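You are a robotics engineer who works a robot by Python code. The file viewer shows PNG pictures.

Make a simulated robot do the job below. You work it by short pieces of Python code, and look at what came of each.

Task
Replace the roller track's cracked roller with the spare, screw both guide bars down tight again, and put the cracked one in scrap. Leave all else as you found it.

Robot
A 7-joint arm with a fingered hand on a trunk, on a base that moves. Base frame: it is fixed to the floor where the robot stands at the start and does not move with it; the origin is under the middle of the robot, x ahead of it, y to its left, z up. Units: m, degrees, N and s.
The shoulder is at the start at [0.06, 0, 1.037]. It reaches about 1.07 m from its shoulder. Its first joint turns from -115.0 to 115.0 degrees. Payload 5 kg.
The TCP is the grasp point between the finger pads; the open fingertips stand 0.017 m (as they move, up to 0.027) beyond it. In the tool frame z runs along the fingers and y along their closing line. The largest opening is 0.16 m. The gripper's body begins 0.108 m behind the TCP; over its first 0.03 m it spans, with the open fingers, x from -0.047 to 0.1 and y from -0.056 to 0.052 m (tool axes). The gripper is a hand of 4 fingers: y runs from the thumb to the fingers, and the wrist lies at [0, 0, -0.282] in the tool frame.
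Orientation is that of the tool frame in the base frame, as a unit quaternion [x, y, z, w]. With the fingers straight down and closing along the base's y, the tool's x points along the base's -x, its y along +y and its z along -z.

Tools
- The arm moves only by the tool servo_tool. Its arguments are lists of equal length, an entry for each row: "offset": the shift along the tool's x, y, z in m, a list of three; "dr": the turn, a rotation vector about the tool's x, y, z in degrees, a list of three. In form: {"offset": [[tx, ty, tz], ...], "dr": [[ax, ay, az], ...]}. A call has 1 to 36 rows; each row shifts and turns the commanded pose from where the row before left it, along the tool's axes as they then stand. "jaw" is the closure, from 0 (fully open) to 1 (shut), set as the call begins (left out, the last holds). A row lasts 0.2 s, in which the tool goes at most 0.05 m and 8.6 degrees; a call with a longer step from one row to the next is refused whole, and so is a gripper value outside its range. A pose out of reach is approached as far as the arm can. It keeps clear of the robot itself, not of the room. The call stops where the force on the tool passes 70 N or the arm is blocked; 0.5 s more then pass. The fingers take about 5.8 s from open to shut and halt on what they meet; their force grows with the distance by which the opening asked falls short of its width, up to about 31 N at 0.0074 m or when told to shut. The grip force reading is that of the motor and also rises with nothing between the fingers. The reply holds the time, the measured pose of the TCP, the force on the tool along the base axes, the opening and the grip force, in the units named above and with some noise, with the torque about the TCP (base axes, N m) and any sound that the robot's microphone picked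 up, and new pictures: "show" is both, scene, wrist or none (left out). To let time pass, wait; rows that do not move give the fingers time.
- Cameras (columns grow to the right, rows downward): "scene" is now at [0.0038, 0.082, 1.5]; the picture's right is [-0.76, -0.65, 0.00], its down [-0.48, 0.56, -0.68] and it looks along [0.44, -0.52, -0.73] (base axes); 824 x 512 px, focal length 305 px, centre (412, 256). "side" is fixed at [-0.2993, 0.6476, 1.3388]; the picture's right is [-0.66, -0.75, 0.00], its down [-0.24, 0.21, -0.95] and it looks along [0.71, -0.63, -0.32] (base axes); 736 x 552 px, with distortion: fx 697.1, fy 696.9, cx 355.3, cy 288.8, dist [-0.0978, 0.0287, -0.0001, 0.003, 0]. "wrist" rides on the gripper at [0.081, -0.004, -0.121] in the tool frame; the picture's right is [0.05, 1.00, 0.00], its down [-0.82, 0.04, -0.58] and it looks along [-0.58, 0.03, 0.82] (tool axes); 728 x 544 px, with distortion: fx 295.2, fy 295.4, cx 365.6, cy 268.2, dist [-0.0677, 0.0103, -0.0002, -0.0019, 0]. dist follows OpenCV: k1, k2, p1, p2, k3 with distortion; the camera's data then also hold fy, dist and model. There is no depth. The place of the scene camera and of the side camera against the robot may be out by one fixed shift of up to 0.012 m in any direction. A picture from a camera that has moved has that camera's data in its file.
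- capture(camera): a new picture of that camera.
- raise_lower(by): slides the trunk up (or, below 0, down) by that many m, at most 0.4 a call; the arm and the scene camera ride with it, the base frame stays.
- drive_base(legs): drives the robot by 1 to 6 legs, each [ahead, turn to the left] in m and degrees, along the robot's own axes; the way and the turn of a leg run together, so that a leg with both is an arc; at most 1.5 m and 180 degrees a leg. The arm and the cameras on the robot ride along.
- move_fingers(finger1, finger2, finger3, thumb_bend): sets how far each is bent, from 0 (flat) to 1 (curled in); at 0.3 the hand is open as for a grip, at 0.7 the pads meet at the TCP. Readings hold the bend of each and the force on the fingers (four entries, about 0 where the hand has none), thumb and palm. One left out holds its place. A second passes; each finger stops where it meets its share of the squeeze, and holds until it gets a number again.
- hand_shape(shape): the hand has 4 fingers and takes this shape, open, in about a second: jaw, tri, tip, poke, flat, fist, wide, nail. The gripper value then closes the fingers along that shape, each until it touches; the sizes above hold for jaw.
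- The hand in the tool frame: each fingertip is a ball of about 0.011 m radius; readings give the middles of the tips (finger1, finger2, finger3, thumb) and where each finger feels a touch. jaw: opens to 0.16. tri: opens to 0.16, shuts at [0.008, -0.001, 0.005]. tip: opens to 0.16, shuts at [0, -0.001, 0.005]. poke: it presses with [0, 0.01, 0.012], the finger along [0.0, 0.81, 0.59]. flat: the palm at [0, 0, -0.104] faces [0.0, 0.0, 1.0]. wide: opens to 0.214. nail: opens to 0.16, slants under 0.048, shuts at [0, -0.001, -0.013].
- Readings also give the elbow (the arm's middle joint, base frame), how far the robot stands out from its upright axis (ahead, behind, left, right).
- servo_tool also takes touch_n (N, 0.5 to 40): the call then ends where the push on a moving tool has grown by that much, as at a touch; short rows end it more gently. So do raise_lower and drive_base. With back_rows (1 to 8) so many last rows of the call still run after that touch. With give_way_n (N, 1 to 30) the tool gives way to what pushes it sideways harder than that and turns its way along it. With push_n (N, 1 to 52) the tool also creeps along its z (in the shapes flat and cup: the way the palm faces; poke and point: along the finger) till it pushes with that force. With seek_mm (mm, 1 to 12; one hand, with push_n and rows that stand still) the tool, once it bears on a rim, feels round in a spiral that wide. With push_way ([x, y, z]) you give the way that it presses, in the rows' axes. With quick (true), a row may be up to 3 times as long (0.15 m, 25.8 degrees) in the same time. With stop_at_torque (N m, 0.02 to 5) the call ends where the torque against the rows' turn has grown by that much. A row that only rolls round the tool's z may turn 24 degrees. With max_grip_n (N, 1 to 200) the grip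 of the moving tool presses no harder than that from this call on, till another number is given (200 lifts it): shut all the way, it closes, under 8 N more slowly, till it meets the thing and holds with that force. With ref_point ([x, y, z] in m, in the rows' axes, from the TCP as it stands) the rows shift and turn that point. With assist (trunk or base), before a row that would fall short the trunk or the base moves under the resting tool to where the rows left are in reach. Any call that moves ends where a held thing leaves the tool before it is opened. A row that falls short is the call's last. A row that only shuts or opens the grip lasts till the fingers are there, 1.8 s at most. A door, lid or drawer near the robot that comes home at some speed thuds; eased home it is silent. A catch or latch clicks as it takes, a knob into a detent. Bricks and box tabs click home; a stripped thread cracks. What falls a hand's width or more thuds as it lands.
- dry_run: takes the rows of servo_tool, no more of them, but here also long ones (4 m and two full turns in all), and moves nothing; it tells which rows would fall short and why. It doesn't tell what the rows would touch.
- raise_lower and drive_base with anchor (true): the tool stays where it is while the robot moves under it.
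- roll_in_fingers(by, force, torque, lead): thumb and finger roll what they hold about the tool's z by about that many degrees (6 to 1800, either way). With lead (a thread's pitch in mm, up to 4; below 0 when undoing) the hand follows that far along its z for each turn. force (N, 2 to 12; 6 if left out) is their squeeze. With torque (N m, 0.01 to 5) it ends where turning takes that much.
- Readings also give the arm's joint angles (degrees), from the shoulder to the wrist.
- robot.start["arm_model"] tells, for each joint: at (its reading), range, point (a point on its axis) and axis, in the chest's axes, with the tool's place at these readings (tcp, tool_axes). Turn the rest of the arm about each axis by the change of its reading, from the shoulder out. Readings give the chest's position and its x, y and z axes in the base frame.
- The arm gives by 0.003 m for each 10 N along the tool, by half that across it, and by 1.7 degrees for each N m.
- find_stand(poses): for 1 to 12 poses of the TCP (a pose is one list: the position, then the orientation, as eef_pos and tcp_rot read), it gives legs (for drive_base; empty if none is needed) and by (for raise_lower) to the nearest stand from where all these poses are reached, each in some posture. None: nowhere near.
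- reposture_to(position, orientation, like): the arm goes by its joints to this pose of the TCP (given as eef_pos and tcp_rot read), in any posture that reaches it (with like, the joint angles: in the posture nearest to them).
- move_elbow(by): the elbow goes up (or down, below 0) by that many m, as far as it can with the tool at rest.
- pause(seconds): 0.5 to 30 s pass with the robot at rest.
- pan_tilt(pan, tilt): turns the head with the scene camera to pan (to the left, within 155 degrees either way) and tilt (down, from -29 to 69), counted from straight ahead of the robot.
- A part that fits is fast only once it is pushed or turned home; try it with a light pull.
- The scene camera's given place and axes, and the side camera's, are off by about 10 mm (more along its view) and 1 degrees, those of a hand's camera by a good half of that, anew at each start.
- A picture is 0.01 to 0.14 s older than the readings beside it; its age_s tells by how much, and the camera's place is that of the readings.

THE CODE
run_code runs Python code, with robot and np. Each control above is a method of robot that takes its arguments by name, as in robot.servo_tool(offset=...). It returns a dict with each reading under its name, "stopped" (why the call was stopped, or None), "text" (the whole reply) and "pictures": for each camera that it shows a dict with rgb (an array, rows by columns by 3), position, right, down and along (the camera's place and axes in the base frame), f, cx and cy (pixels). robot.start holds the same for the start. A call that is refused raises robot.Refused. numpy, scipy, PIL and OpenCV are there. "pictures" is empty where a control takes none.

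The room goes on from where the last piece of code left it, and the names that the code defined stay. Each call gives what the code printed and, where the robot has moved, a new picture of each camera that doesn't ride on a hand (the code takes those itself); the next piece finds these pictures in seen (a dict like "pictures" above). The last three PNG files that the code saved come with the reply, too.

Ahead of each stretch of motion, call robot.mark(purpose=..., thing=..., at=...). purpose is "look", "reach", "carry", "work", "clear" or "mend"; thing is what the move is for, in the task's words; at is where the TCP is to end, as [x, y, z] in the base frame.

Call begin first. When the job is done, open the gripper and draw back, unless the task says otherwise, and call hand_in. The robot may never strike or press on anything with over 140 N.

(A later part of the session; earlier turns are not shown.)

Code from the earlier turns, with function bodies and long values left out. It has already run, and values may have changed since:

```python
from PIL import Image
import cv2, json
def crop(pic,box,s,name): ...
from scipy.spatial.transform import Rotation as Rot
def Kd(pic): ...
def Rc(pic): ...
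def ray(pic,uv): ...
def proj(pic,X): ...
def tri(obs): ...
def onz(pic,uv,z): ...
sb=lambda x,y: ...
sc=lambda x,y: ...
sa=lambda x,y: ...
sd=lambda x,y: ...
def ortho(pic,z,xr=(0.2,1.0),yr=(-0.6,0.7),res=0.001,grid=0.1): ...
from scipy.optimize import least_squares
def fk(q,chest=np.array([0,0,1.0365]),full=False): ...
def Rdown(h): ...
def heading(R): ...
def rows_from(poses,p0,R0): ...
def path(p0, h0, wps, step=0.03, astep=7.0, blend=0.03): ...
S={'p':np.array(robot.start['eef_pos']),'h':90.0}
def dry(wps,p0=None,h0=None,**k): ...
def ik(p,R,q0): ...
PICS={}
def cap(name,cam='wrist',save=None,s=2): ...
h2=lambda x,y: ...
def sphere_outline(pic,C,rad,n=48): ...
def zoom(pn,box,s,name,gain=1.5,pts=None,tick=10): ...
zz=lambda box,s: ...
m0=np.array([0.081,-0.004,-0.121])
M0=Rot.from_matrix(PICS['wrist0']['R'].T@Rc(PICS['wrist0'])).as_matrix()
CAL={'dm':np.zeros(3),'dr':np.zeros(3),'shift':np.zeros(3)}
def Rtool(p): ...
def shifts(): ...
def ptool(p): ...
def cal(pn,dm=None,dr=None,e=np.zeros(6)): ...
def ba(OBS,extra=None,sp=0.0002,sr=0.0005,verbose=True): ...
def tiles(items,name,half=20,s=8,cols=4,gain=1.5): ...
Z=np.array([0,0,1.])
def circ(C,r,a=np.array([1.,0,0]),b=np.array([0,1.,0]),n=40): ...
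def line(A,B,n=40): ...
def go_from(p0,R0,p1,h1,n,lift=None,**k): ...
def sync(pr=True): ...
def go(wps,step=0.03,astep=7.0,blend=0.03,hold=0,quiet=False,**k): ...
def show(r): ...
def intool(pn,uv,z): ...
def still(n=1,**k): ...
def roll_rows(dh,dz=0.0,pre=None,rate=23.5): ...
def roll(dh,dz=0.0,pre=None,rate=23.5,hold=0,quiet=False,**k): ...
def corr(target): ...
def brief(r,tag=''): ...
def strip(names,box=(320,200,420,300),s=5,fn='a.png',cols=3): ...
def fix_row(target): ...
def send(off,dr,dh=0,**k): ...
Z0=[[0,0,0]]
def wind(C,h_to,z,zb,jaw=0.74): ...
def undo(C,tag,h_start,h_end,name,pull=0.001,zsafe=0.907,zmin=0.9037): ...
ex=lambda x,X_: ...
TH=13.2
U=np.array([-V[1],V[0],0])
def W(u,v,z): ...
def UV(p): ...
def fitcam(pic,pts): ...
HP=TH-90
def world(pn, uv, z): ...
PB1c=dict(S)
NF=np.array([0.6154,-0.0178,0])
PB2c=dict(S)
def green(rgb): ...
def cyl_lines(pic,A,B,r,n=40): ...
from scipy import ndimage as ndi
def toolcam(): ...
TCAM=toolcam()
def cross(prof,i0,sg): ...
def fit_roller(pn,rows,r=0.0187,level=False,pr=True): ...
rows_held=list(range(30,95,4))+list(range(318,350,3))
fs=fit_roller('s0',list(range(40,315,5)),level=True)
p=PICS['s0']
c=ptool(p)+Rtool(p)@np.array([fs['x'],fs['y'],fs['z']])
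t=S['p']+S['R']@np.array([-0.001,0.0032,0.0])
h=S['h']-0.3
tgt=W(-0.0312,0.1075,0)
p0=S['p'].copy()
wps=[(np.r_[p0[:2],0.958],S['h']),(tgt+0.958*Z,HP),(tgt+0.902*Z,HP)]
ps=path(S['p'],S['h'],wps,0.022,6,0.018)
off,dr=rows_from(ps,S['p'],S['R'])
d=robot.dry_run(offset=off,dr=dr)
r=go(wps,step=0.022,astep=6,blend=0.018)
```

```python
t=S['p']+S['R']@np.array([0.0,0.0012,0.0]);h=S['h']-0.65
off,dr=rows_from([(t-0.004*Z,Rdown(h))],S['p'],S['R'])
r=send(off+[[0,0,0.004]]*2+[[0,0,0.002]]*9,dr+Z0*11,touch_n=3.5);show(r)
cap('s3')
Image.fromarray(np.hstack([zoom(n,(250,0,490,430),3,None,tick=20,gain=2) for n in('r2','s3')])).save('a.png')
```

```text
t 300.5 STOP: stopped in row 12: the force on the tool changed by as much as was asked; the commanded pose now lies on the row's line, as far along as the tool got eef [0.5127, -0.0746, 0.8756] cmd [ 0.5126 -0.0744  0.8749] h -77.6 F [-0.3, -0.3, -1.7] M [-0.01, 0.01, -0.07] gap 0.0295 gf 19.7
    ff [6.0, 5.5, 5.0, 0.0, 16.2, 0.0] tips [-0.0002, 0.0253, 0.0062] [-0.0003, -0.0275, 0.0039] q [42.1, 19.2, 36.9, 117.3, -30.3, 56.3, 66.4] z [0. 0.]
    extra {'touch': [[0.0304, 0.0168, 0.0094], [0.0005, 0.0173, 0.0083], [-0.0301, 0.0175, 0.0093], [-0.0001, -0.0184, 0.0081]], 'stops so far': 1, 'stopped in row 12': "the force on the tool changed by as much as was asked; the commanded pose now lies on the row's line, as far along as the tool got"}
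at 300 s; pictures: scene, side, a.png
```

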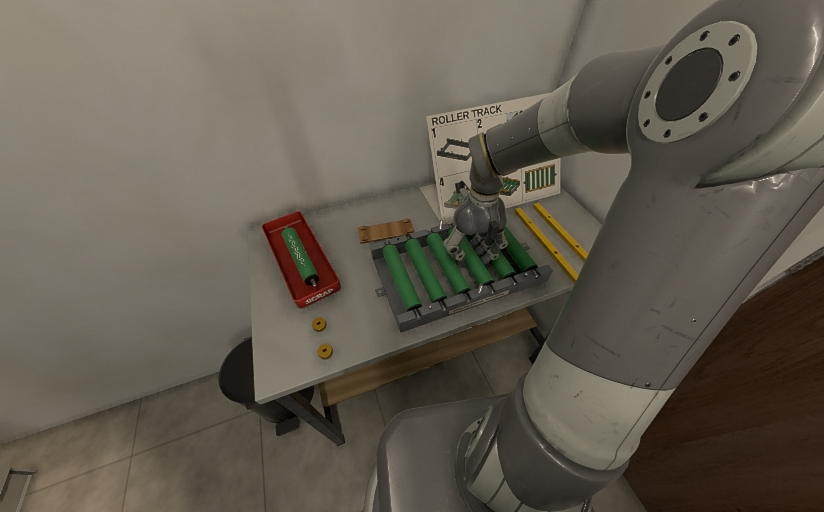

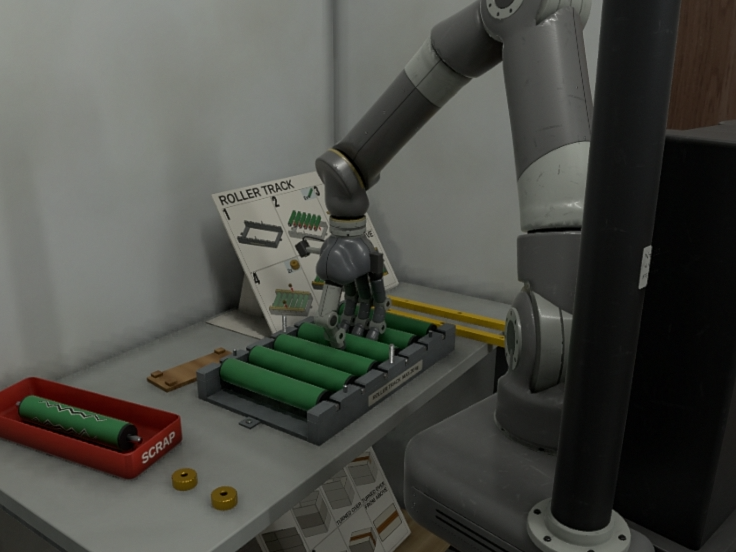

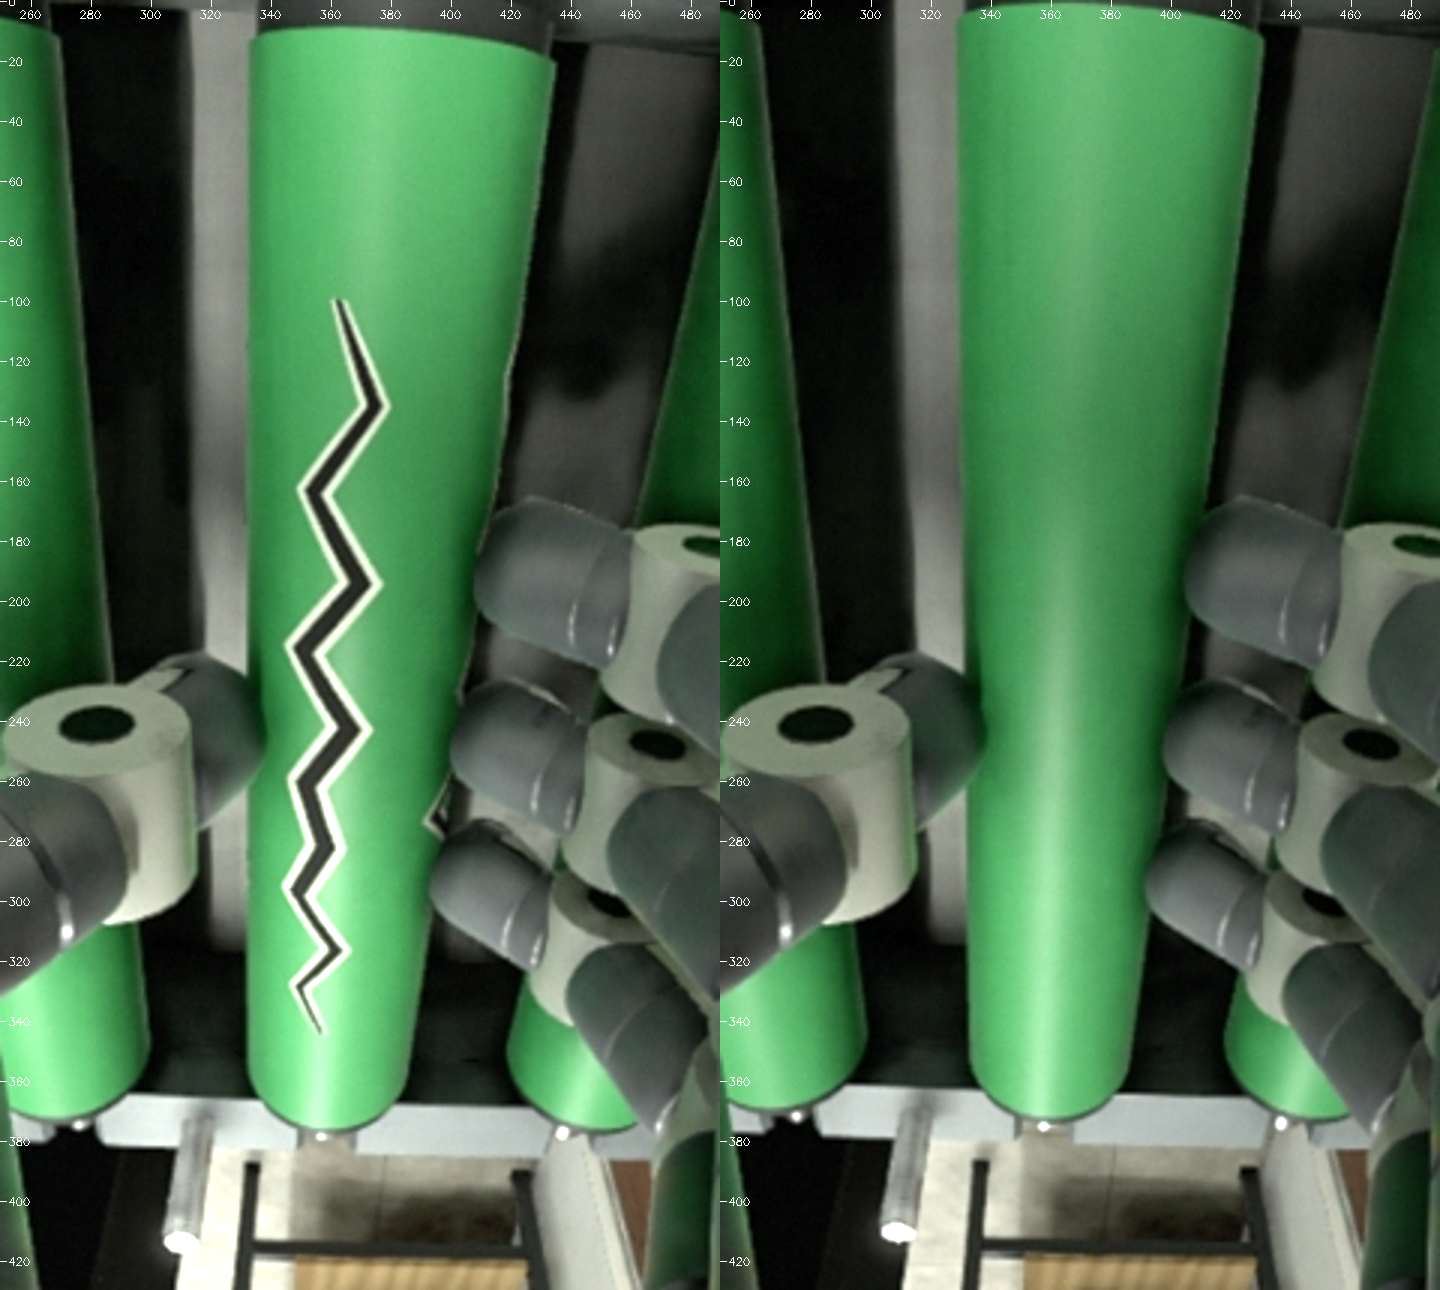

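```python
robot.mark(purpose='clear',thing='spare roller',at=(S['p']+0.05*Z).tolist())
r=send([[0,0,0],[0,0,-0.002],[0,0,-0.006],[0,0,-0.012],[0,0,-0.015],[0,0,-0.01]],Z0*6,jaw=0.77);brief(r)
cap('s4',save='a.png')
print(PB1c['p'],PB2c['p'],PB2c['h'])
def darkblob(pn,uv,half=12,frac=0.6):
    rgb=PICS[pn]['rgb'].astype(float);x,y=int(round(uv[0])),int(round(uv[1]))
    a=ndi.gaussian_filter(rgb[...,0],0.6)[y-half:y+half+1,x-half:x+half+1]
    c=a[half-2:half+3,half-2:half+3].mean();bg=np.median(np.r_[a[0,half-3:half+4],a[-1,half-3:half+4]])
    m=a<c+(bg-c)*frac;lab,n=ndi.label(m);m=ndi.binary_fill_holes(lab==lab[half,half]);cy,cx=ndi.center_of_mass(m)
    return np.array([x-half+cx,y-half+cy])
for pn,a,b in(('b8',(368.5,241.5),(355,384)),('b4',(367,245),(357.5,386))):
    A=darkblob(pn,a);B=darkblob(pn,b,7);print(pn,A,B)
    for z in(0.004,0.005,0.006,0.007,0.008):
        pa,pb=onz(TCAM,A,z),onz(TCAM,B,z);print('  ',z,pa,np.linalg.norm(pa-pb),np.degrees(np.arctan2(pa[1]-pb[1],pa[0]-pb[0])))
```

```text
t 302.5  eef [0.5126, -0.0752, 0.9197] F [0.1, -0.5, 0.1] M [-0.01, 0.0, -0.01] gap 0.0365 ff [0.0, 0.0, 0.0, 0.0, 0.0] j7 60.7 {}
[ 0.5281 -0.3865  0.841 ] [ 0.5123 -0.3184  0.8408] -76.80421200123946
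b8 [368.477 241.41 ] [355.3333 383.6875]
   0.004 [ 0.0025 -0.0004  0.004 ] 0.12149482327005019 0.9132879280736834
   0.005 [ 0.0019 -0.0004  0.005 ] 0.12243834708563787 0.9132879280736838
   0.006 [ 0.0013 -0.0003  0.006 ] 0.1233818709012256 0.9132879280736834
   0.007 [ 0.0008 -0.0003  0.007 ] 0.12432539471681332 0.9132879280736834
   0.008 [ 0.0002 -0.0003  0.008 ] 0.12526891853240102 0.9132879280736838
b4 [366.5789 245.0482] [357.5957 386.3617]
   0.004 [ 0.0003 -0.0013  0.004 ] 0.12267493410704418 -0.33350830359726275
   0.005 [-0.0003 -0.0012  0.005 ] 0.12362762261500122 -0.3335083035972624
   0.006 [-0.0009 -0.0012  0.006 ] 0.12458031112295828 -0.333508303597262
   0.007 [-0.0015 -0.0011  0.007 ] 0.1255329996309153 -0.3335083035972622
   0.008 [-0.002  -0.0011  0.008 ] 0.12648568813887237 -0.3335083035972625
at 302 s; pictures: scene, side, a.png
```

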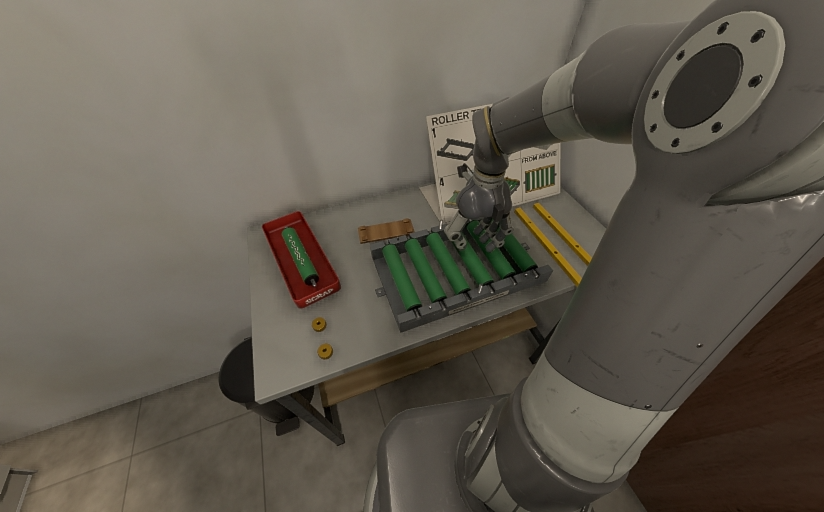

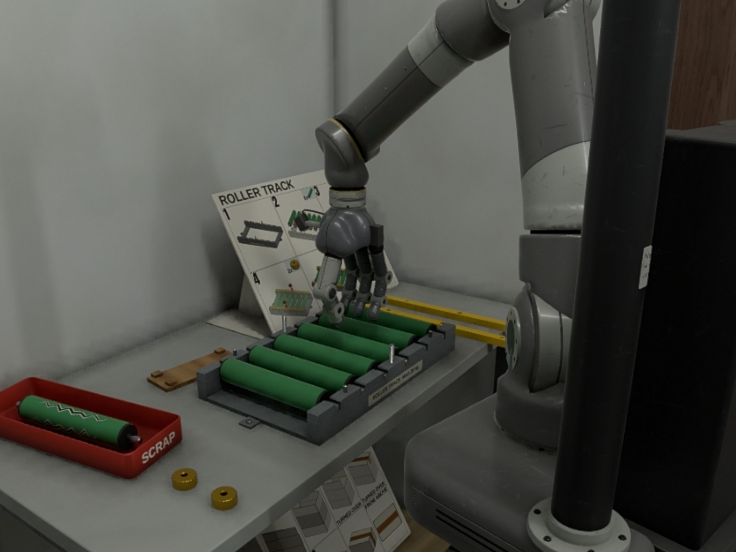

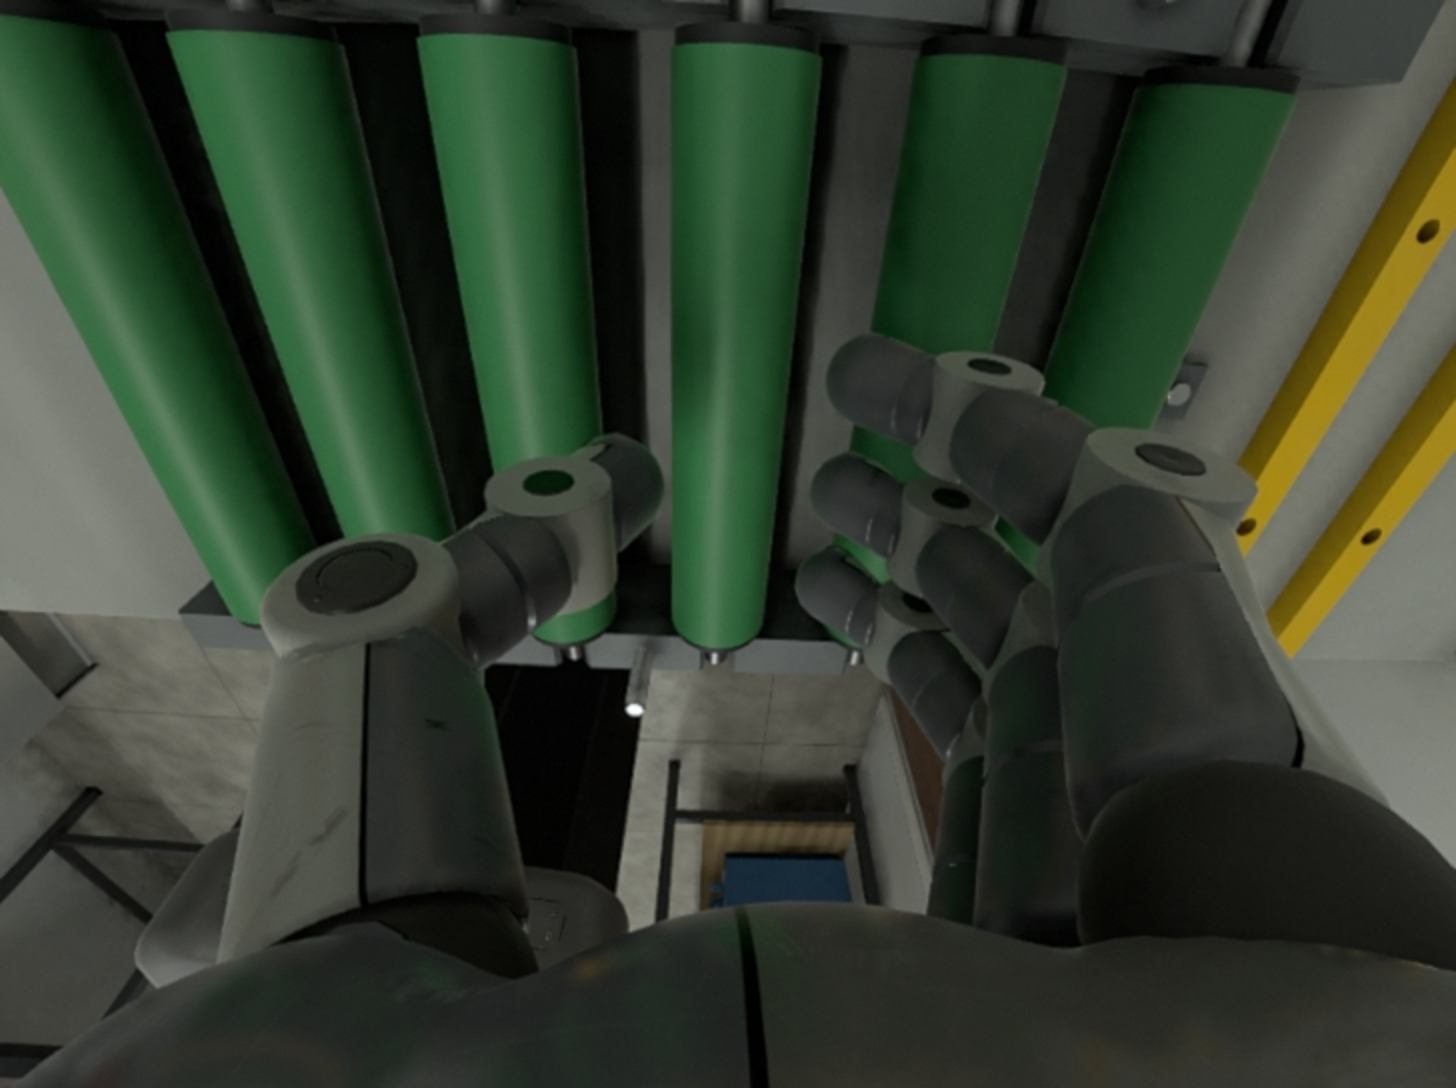

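```python
t=PB2c['p']+PB2c['R']@np.array([0.001,-0.0003,0]);t[2]=0;h=PB2c['h']-0.7
robot.mark(purpose='reach',thing='far guide bar',at=(t+0.839*Z).tolist())
r=go([(S['p']-0.03*U+0.012*Z,S['h']),(t+0.008*U+0.925*Z,h),(t+0.853*Z,h)],step=0.028,blend=0.022,jaw=0.83,quiet=True);brief(r)
r=send([[0,0,0.004],[0,0,0.004],[0,0,0.002]]+[[0,0,0.001]]*8,Z0*11,touch_n=2.5);show(r)
assert r['stopped'] and r['eef_pos'][2]<0.8425
r=send([[0,0,0.0005]]+Z0*4,Z0*5,jaw=1.0,max_grip_n=16);show(r)
cap('c0',save='a.png')
```

```text
t 305.7  eef [0.5135, -0.3194, 0.8535] F [-0.4, -0.4, 0.2] M [-0.01, 0.04, 0.01] gap 0.0264 ff [0.0, 0.0, 0.0, 0.0, 0.0] j7 39.4 {}
t 308.1 STOP: stopped in row 10: the force on the tool changed by as much as was asked; the commanded pose now lies on the row's line, as far along as the tool got eef [0.5132, -0.3193, 0.8385] cmd [ 0.5134 -0.3183  0.839 ] h -77.6 F [0.5, -0.5, 0.6] M [0.0, -0.01, 0.01] gap 0.0273 gf 0.0
    ff [0.1, 0.2, 0.0, 0.0, 0.3, 0.0] tips [0.0002, 0.0246, 0.0062] [-0.0001, -0.0256, 0.0045] q [56.1, 33.2, 26.7, 100.2, -34.4, 59.6, 40.4] z [0. 0.]
    extra {'touch': [None, None, None, [-0.0004, -0.0297, 0.0184]], 'stops so far': 1, 'stopped in row 10': "the force on the tool changed by as much as was asked; the commanded pose now lies on the row's line, as far along as the tool got"}
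t 310.1   eef [0.5133, -0.3192, 0.8383] cmd [ 0.5137 -0.3186  0.838 ] h -77.5 F [-0.45, 0.34, 0.27] M [-0.03, -0.01, 0.02] gap 0.0143 gf 15.7
    ff [5.5, 4.4, 5.3, 0.0, 15.1, 0.0] tips [0.0002, 0.0162, 0.0065] [-0.0005, -0.0197, 0.0038] q [56.0, 33.2, 26.7, 100.2, -34.4, 59.5, 40.4] z [0. 0.]
    extra {'touch': [[0.0293, 0.0082, 0.006], [0.0003, 0.0076, 0.0059], [-0.0307, 0.0074, 0.006], [-0.0003, -0.0097, 0.0047]], 'stops so far': 1}
at 310 s; pictures: scene, side, a.png
```

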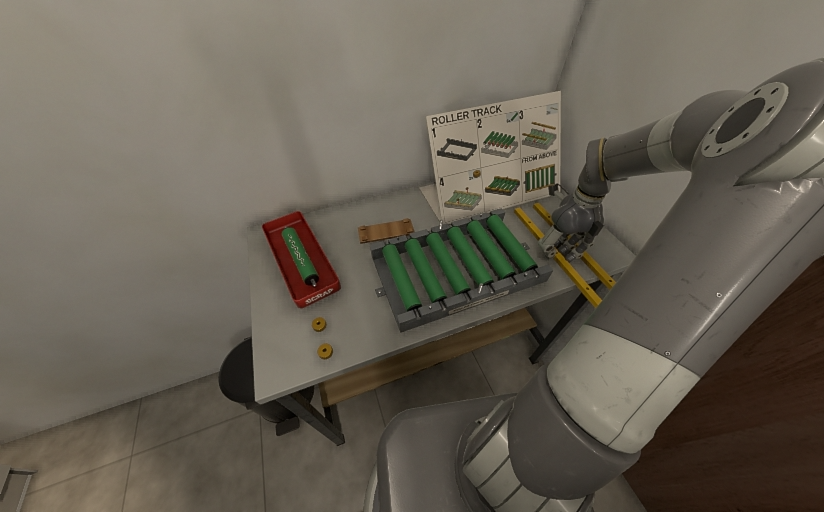

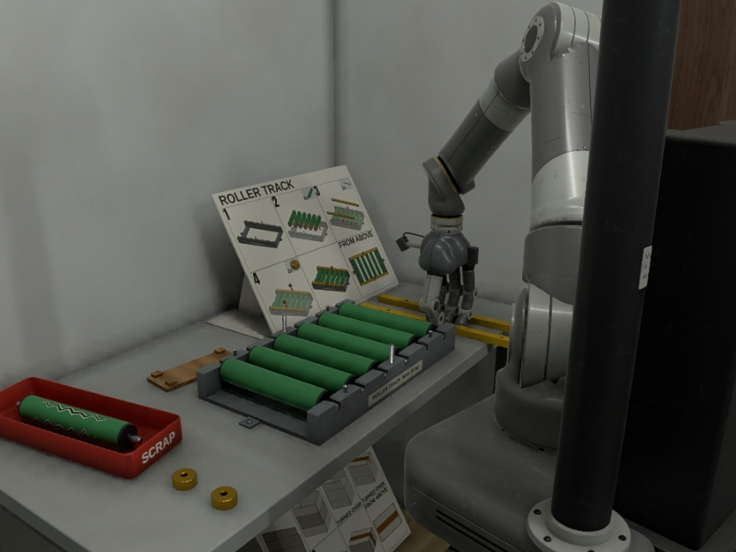

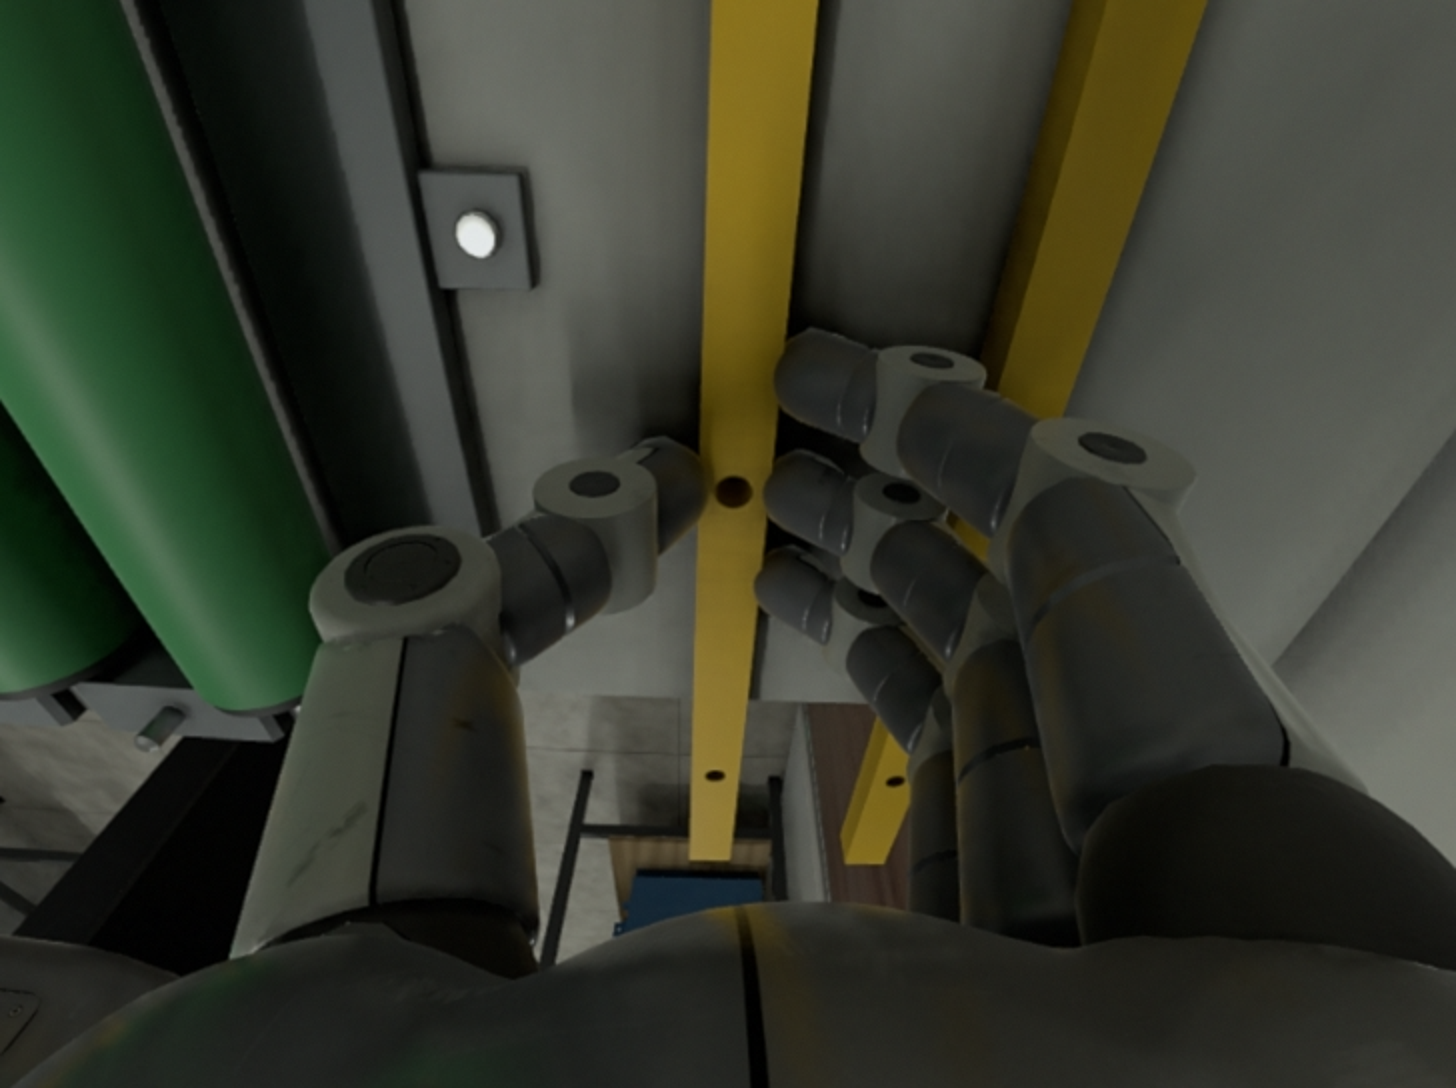

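```python
robot.mark(purpose='carry',thing='far guide bar',at=(NF+0.887*Z).tolist())
r=send([[0,0,-0.003],[0,0,-0.007],[0,0,-0.008]],Z0*3);show(r)
cap('c1')
Image.fromarray(np.hstack([zoom(n,(280,0,460,470),3,None,tick=20,gain=1.6) for n in('c0','c1')])).save('a.png')
```

```text
t 311.2   eef [0.5131, -0.3189, 0.8588] cmd [ 0.5137 -0.3186  0.856 ] h -77.6 F [-0.2, -0.1, -1.0] M [0.03, -0.01, 0.0] gap 0.0143 gf 16.4
    ff [5.4, 4.3, 5.2, 0.0, 14.9, 0.1] tips [0.0002, 0.0162, 0.0065] [-0.0005, -0.0197, 0.0038] q [56.3, 31.6, 27.0, 99.6, -34.0, 61.9, 38.8] z [0. 0.]
    extra {'touch': [[0.0308, 0.0075, 0.006], [-0.0001, 0.0087, 0.0063], [-0.0298, 0.0082, 0.0052], [-0.0002, -0.0105, 0.0039]], 'stops so far': 1}
at 311 s; pictures: scene, side, a.png
```

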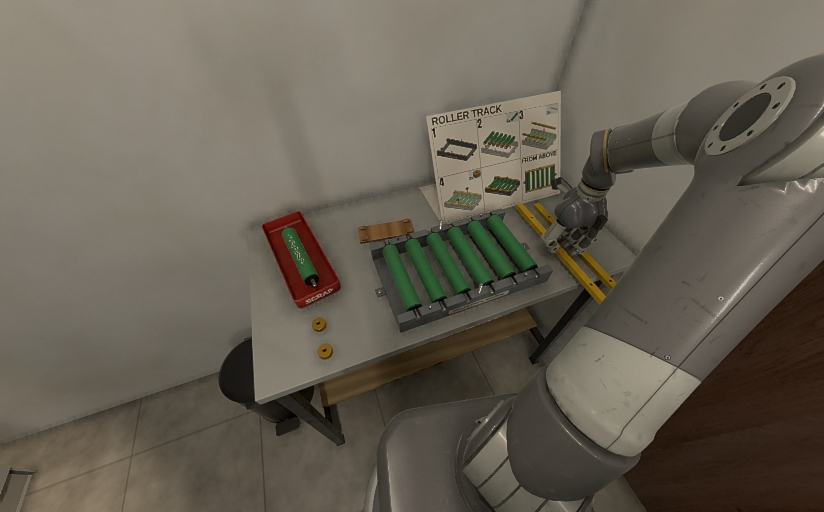

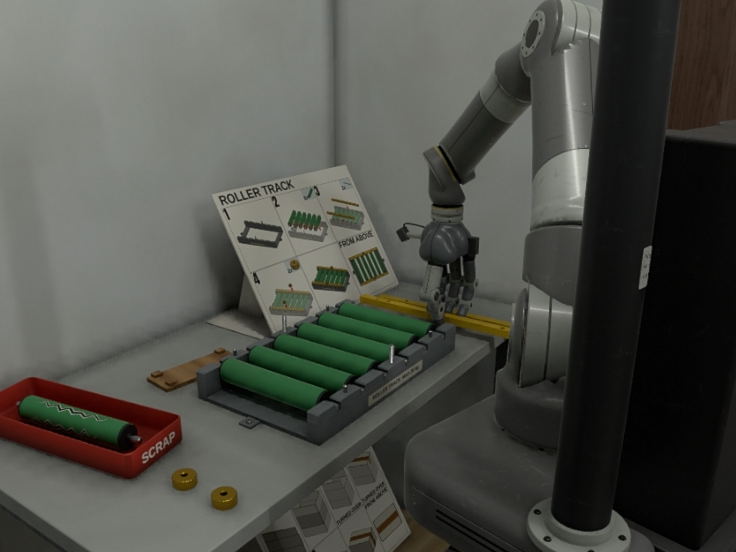

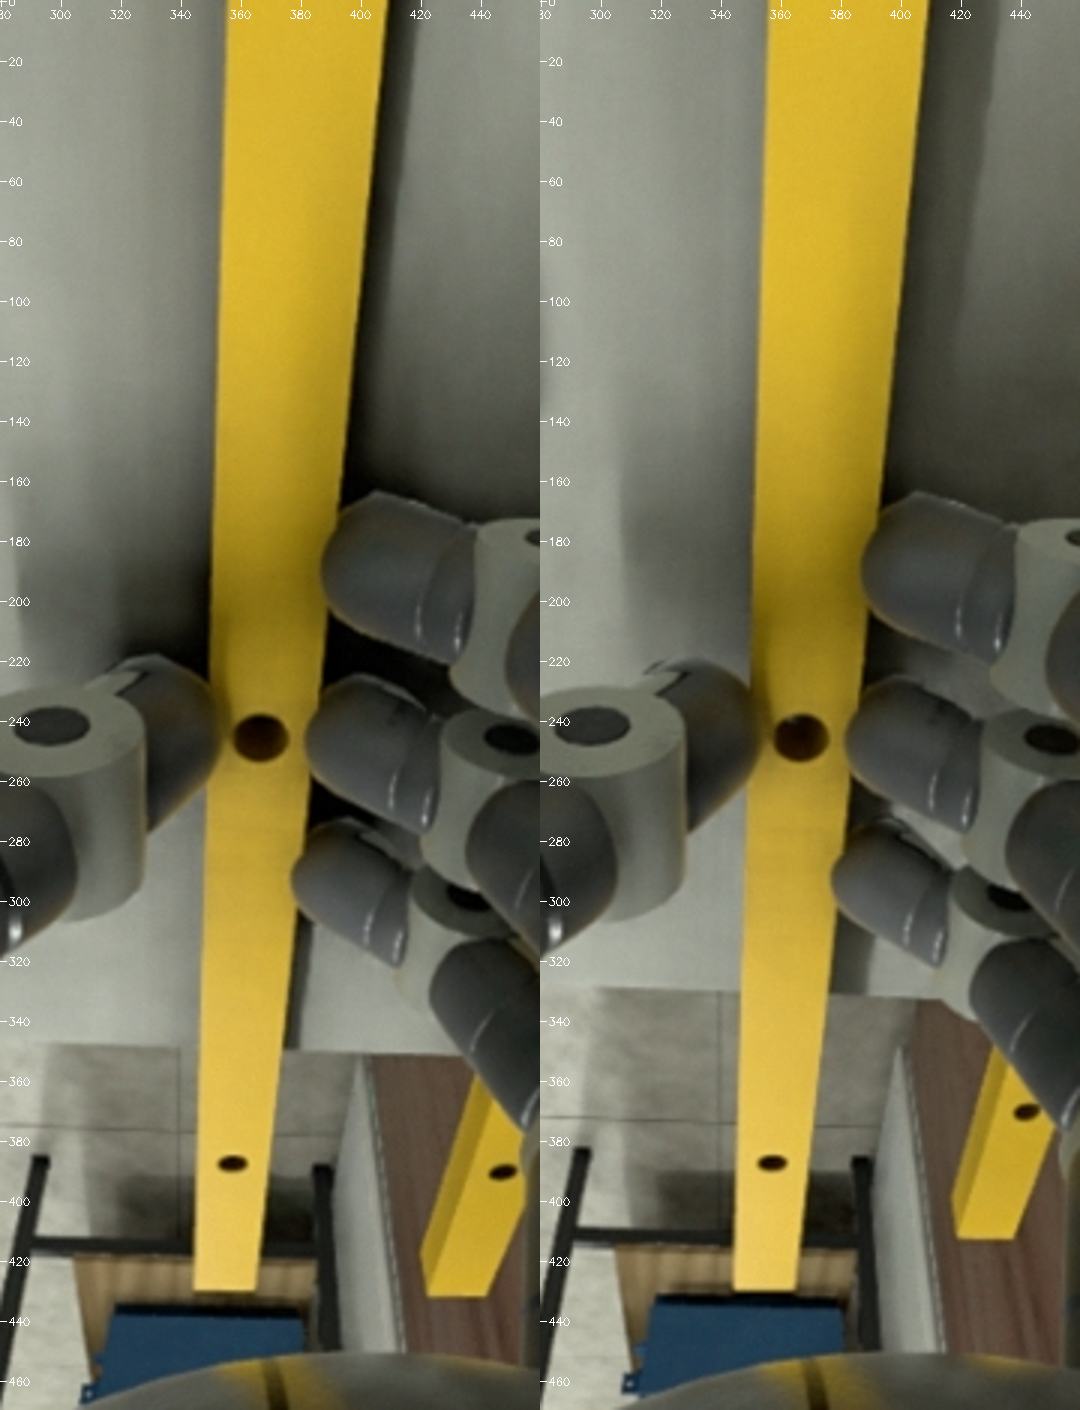

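```python
def bar_in_tool(pn,a=(367,245.5),b=(357.5,387)):
    A=darkblob(pn,a);B=darkblob(pn,b,7)
    zs=np.linspace(-0.005,0.015,41);Ls=[np.linalg.norm(onz(TCAM,A,z)-onz(TCAM,B,z)) for z in zs];z=np.interp(0.124,Ls,zs)
    pa,pb=onz(TCAM,A,z),onz(TCAM,B,z);yaw=np.degrees(np.arctan2(pa[1]-pb[1],pa[0]-pb[0]));print(pn,'hole px',A,B,'tool',pa,'yaw %.2f'%yaw);return pa,yaw
pa,yaw=bar_in_tool('c1')
h=TH+yaw*1.0;print(h)
t=NF-Rdown(TH)@np.array([pa[0],pa[1],0])
wps=[(np.r_[S['p'][:2],0.94]+0.008*U,S['h']),(W(-0.015,0.2,0.948),h-3),(t+0.9247*Z,h)]
r=go(wps,step=0.022,astep=6,blend=0.02,hold=1)
cap('c2');bar_in_tool('c2')
Image.fromarray(np.hstack([zoom(n,(250,0,490,470),3,None,tick=20,gain=1.6) for n in('b5','c2')])).save('a.png')
tiles([('b5',(368.5,226),'stud'),('b5',(358.5,349),'pin'),('b0',(369.5,227),'stud'),('b0',(357.5,349.5),'pin')],'b.png',half=14,s=12)
```

```text
c1 hole px [364.7821 244.8071] [357.0625 387.3333] tool [ 0.0004 -0.0022  0.0039] yaw -0.59
12.608303795867158
t 316.0   eef [0.6168, -0.0179, 0.923] cmd [ 0.6174 -0.0173  0.9258] h 12.3 F [0.1, 0.2, -1.1] M [-0.01, 0.02, 0.0] gap 0.0142 gf 15.8
    ff [5.4, 4.4, 5.2, 0.1, 15.1, 0.0] tips [0.0002, 0.0162, 0.0065] [-0.0005, -0.0197, 0.0038] q [38.0, 32.7, 48.5, 95.6, -47.6, 75.4, -15.4] z [0.0013 0.0016]
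    extra {'touch': [[0.0297, 0.008, 0.0066], [-0.0001, 0.0082, 0.0059], [-0.0305, 0.0081, 0.0059], [0.0003, -0.0107, 0.0036]], 'stops so far': 1}
c2 hole px [364.3967 246.7633] [356.8696 387.3043] tool [-0.0015 -0.0023  0.0052] yaw -0.59
at 316 s; pictures: scene, side, a.png, b.png
```

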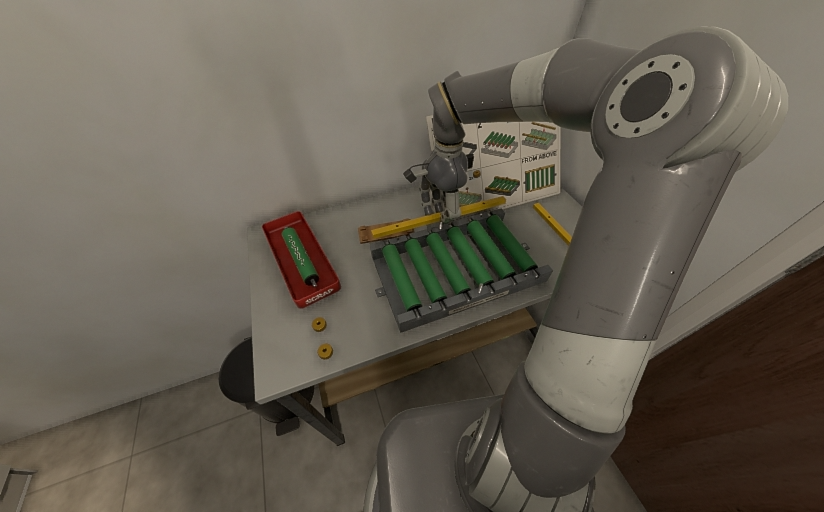

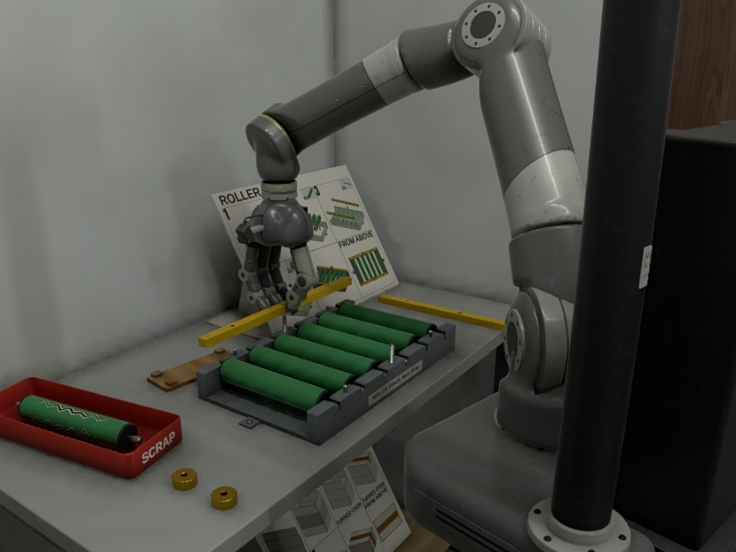

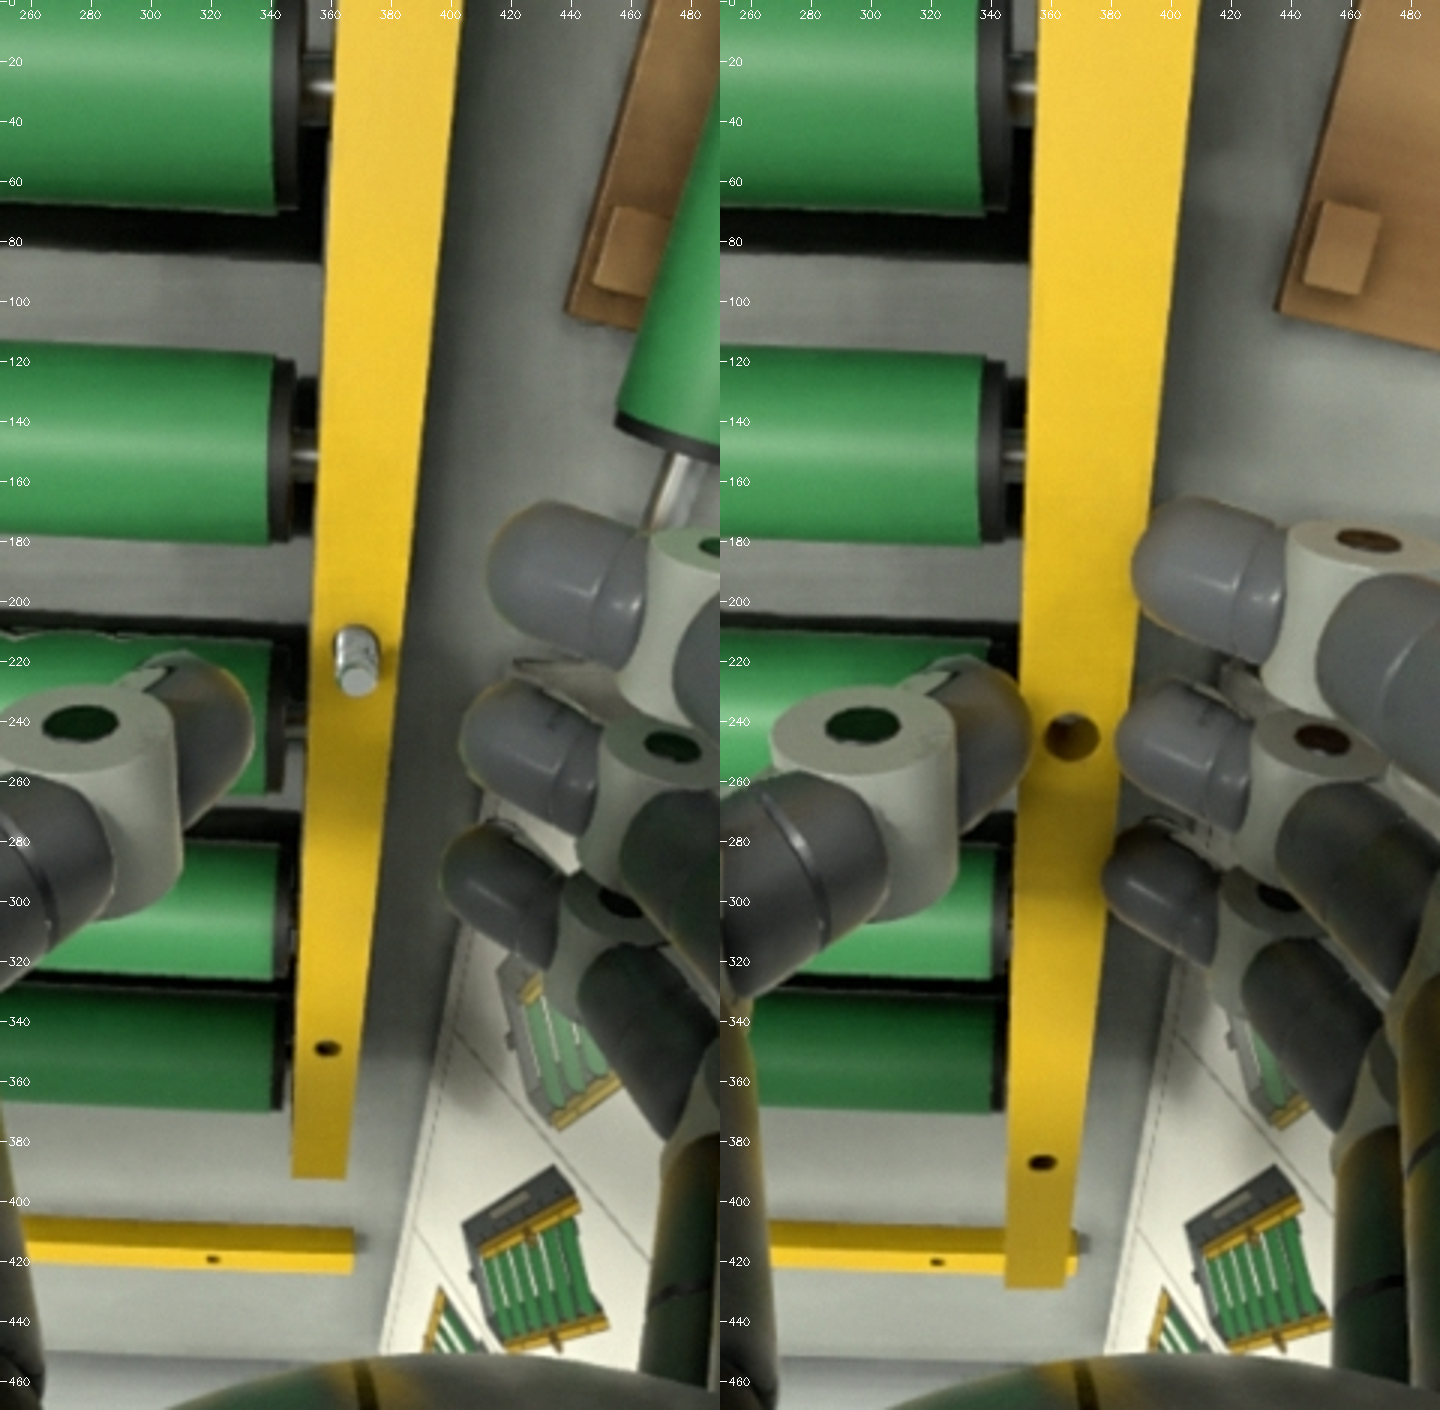

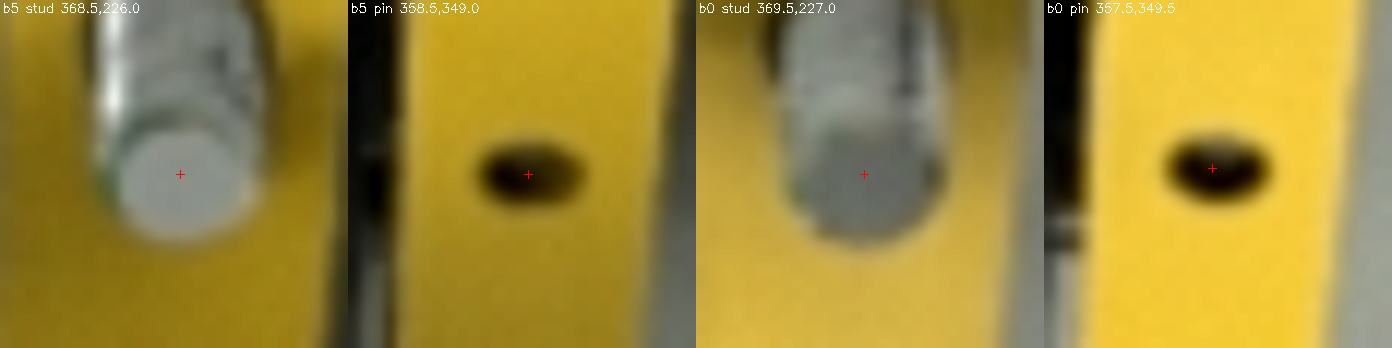

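```python
def ringfit(pn,uv,rad,z,search=3.0):
    a=ndi.gaussian_filter(PICS[pn]['rgb'].astype(float),(0.5,0.5,0));a=a[...,0]-a[...,2]*0.7
    C=onz(TCAM,uv,z);ring=proj(TCAM,circ(C,rad,n=48))-np.array(uv);nrm=ring/np.linalg.norm(ring,axis=1)[:,None]
    def sc_(x):
        q=np.array(uv)+x[:2]+ring*x[2];o=q+nrm*0.9;i=q-nrm*0.9
        vo=ndi.map_coordinates(a,[o[:,1],o[:,0]],order=1);vi=ndi.map_coordinates(a,[i[:,1],i[:,0]],order=1)
        return -np.mean((vo-vi)/(np.abs(vo)+5))
    g=np.arange(-search,search+.01,0.5);best=min(((dx,dy,s) for dx in g for dy in g for s in(0.9,1,1.1)),key=lambda x:sc_(np.array(x)))
    from scipy.optimize import minimize
    x=minimize(sc_,np.array(best)+0.01,method='Nelder-Mead',options=dict(initial_simplex=np.array(best)+np.vstack([np.zeros(3),np.diag([.3,.3,.04])]))).x
    return np.array(uv)+x[:2],x[2]*rad
def bar_in_tool(pn,a=(367,245.5),b=(357.5,387)):
    A,ra=ringfit(pn,a,0.0047,0.004);B,rb=ringfit(pn,b,0.0036,0.004)
    zs=np.linspace(-0.005,0.015,41);Ls=[np.linalg.norm(onz(TCAM,A,z)-onz(TCAM,B,z)) for z in zs];z=np.interp(0.124,Ls,zs)
    pa,pb=onz(TCAM,A,z),onz(TCAM,B,z);yaw=np.degrees(np.arctan2(pa[1]-pb[1],pa[0]-pb[0]));print(pn,'hole px',A,B,round(ra,4),round(rb,4),'tool',pa,'yaw %.2f'%yaw);return pa,yaw
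def track(ref,cur,uv,half=7,srch=10):
    f=lambda n:cv2.resize(np.sqrt(PICS[n]['rgb'].astype('f4')),None,fx=4,fy=4,interpolation=cv2.INTER_CUBIC)
    if ref not in UP:UP[ref]=f(ref)
    if cur not in UP:UP[cur]=f(cur)
    x,y=int(uv[0])*4,int(uv[1])*4;h=half*4;s=srch*4
    res=cv2.matchTemplate(UP[cur][y-h-s:y+h+s,x-h-s:x+h+s],UP[ref][y-h:y+h,x-h:x+h],cv2.TM_CCOEFF_NORMED);_,mx,_,loc=cv2.minMaxLoc(res)
    return (np.array(loc)-s)/4,mx
UP={}
def relpose(ref,cur,feats,zt):
    A=[];B=[]
    for uv,zw in feats:
        d,mx=track(ref,cur,uv)
        if mx>0.85:A.append(onz(TCAM,uv,zt-zw));B.append(np.array(uv)+d)
        else:print('drop',uv,mx)
    A=np.array(A);B=np.array(B)
    s=least_squares(lambda x:np.r_[((proj(TCAM,Rot.from_rotvec(x[3:]).apply(A)+x[:3])-B)/0.25).ravel(),x[3:5]/0.005],np.zeros(6),x_scale=0.001,loss='soft_l1')
    print('rel',s.x[:3],np.degrees(s.x[3:]),'res',np.round(s.fun[:-2]*0.25,1));return lambda p:Rot.from_rotvec(s.x[3:]).apply(p)+s.x[:3]
def ref_stud(uvs,uvp):
    zs=np.linspace(0.02,0.06,81);Ls=[np.linalg.norm((onz(TCAM,uvs,z-0.0153)-onz(TCAM,uvp,z))[:2]) for z in zs];z=np.interp(0.124,Ls,zs)
    a,b=onz(TCAM,uvs,z-0.0153),onz(TCAM,uvp,z);print('ref',a,b);return a,b
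pa,yaw=bar_in_tool('c2');bar_in_tool('c1')
sa_,sb_=ref_stud((368.9,226.9),(358.7,349.1))
featF=[((340,68),0.865),((340,120),0.862),((337,179),0.868),((339,284),0.855),((339,326),0.875),((339,368),0.875),((440,104),0.825),((454,69),0.832),((321,419),0.834),((62,97),0.823),((12,135),0.865),((410,420),0.84)]
F=relpose('b5','c2',featF,0.9245)
a,b=F(sa_),F(sb_);ty=np.degrees(np.arctan2(a[1]-b[1],a[0]-b[0]));print('stud',a,'pin',b,'yaw',ty,' hole',pa,yaw)
```

```text
c2 hole px [366.7833 245.5724] [356.6878 387.0261] 0.0044 0.0025 tool [-0.0004 -0.0011  0.0047] yaw 0.02
c1 hole px [366.4828 245.7073] [356.8345 387.0871] 0.0043 0.0026 tool [-0.0005 -0.0013  0.0048] yaw -0.10
ref [-0.0007  0.0002  0.026 ] [-0.1247 -0.0004  0.0413]
drop (440, 104) 0.8221703171730042
drop (62, 97) 0.7854697704315186
Traceback (most recent call last):
  File "code63", line 40, in <module>
    F=relpose('b5','c2',featF,0.9245)
  File "code63", line 28, in relpose
    d,mx=track(ref,cur,uv)
         ~~~~~^^^^^^^^^^^^
  File "code63", line 22, in track
    res=cv2.matchTemplate(UP[cur][y-h-s:y+h+s,x-h-s:x+h+s],UP[ref][y-h:y+h,x-h:x+h],cv2.TM_CCOEFF_NORMED);_,mx,_,loc=cv2.minMaxLoc(res)
cv2.error: OpenCV(4.12.0) /io/opencv/modules/imgproc/src/templmatch.cpp:1179: error: (-215:Assertion failed) _img.size().height <= _templ.size().height && _img.size().width <= _templ.size().width in function 'matchTemplate'
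at 316 s; pictures: none, as the robot has not moved
```

```python
featF=[f for f in featF if f[0][0]>20]
F=relpose('b5','c2',featF,0.9245)
a,b=F(sa_),F(sb_);ty=np.degrees(np.arctan2(a[1]-b[1],a[0]-b[0]));print('stud',a,'pin',b,'yaw',ty,' hole',pa,yaw)
def bar_edges(pn,z,rows):
    a=ndi.gaussian_filter(PICS[pn]['rgb'].astype(float),(0.6,0.6,0));a=a[...,0]-a[...,2];Pp=[]
    for y in rows:
        x0=int(383-y*0.066);l,r_=cross(a[y]*0.5,x0,-1),cross(a[y]*0.5,x0,1)
        Pp.append(np.r_[(onz(TCAM,(l,y),z)+onz(TCAM,(r_,y),z))/2,np.linalg.norm(onz(TCAM,(l,y),z)-onz(TCAM,(r_,y),z))])
    Pp=np.array(Pp);k=np.polyfit(Pp[:,0],Pp[:,1],1);print(pn,'edges: y0 %.4f yaw %.2f'%(k[1],np.degrees(k[0])),'w',Pp[[0,-1],3],'rms',np.std(Pp[:,1]-np.polyval(k,Pp[:,0])));return k[1],np.degrees(k[0])
rw=list(range(5,155,6))+list(range(325,375,3))+list(range(398,425,3))
bar_edges('c2',0.0047,rw);bar_edges('b5',0.0413,list(range(5,195,6))+list(range(245,338,3))+list(range(360,388,3)))
```

```text
drop (440, 104) 0.8221703171730042
drop (62, 97) 0.7854697704315186
rel [ 0.0001 -0.0015  0.    ] [ 0.0604 -0.1095 -0.5533] res [ 0.   0.   0.1 -0.   0.1 -0.  -0.5  0.   0.4  0.3 -0.2 -0.1 -0.1 -0.  -0.1 -0.3  0.2  0.1]
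stud [-0.0006 -0.0013  0.0261] pin [-0.1247 -0.0007  0.0411] yaw -0.2998829448034072  hole [-0.0004 -0.0011  0.0047] 0.02431704916805702
c2 edges: y0 -0.0033 yaw 2.90 w [0.0182 0.0904] rms 0.008284616001470632
b5 edges: y0 -0.0001 yaw 0.10 w [0.0183 0.0182] rms 5.181710695574886e-05
at 316 s; pictures: none, as the robot has not moved
```

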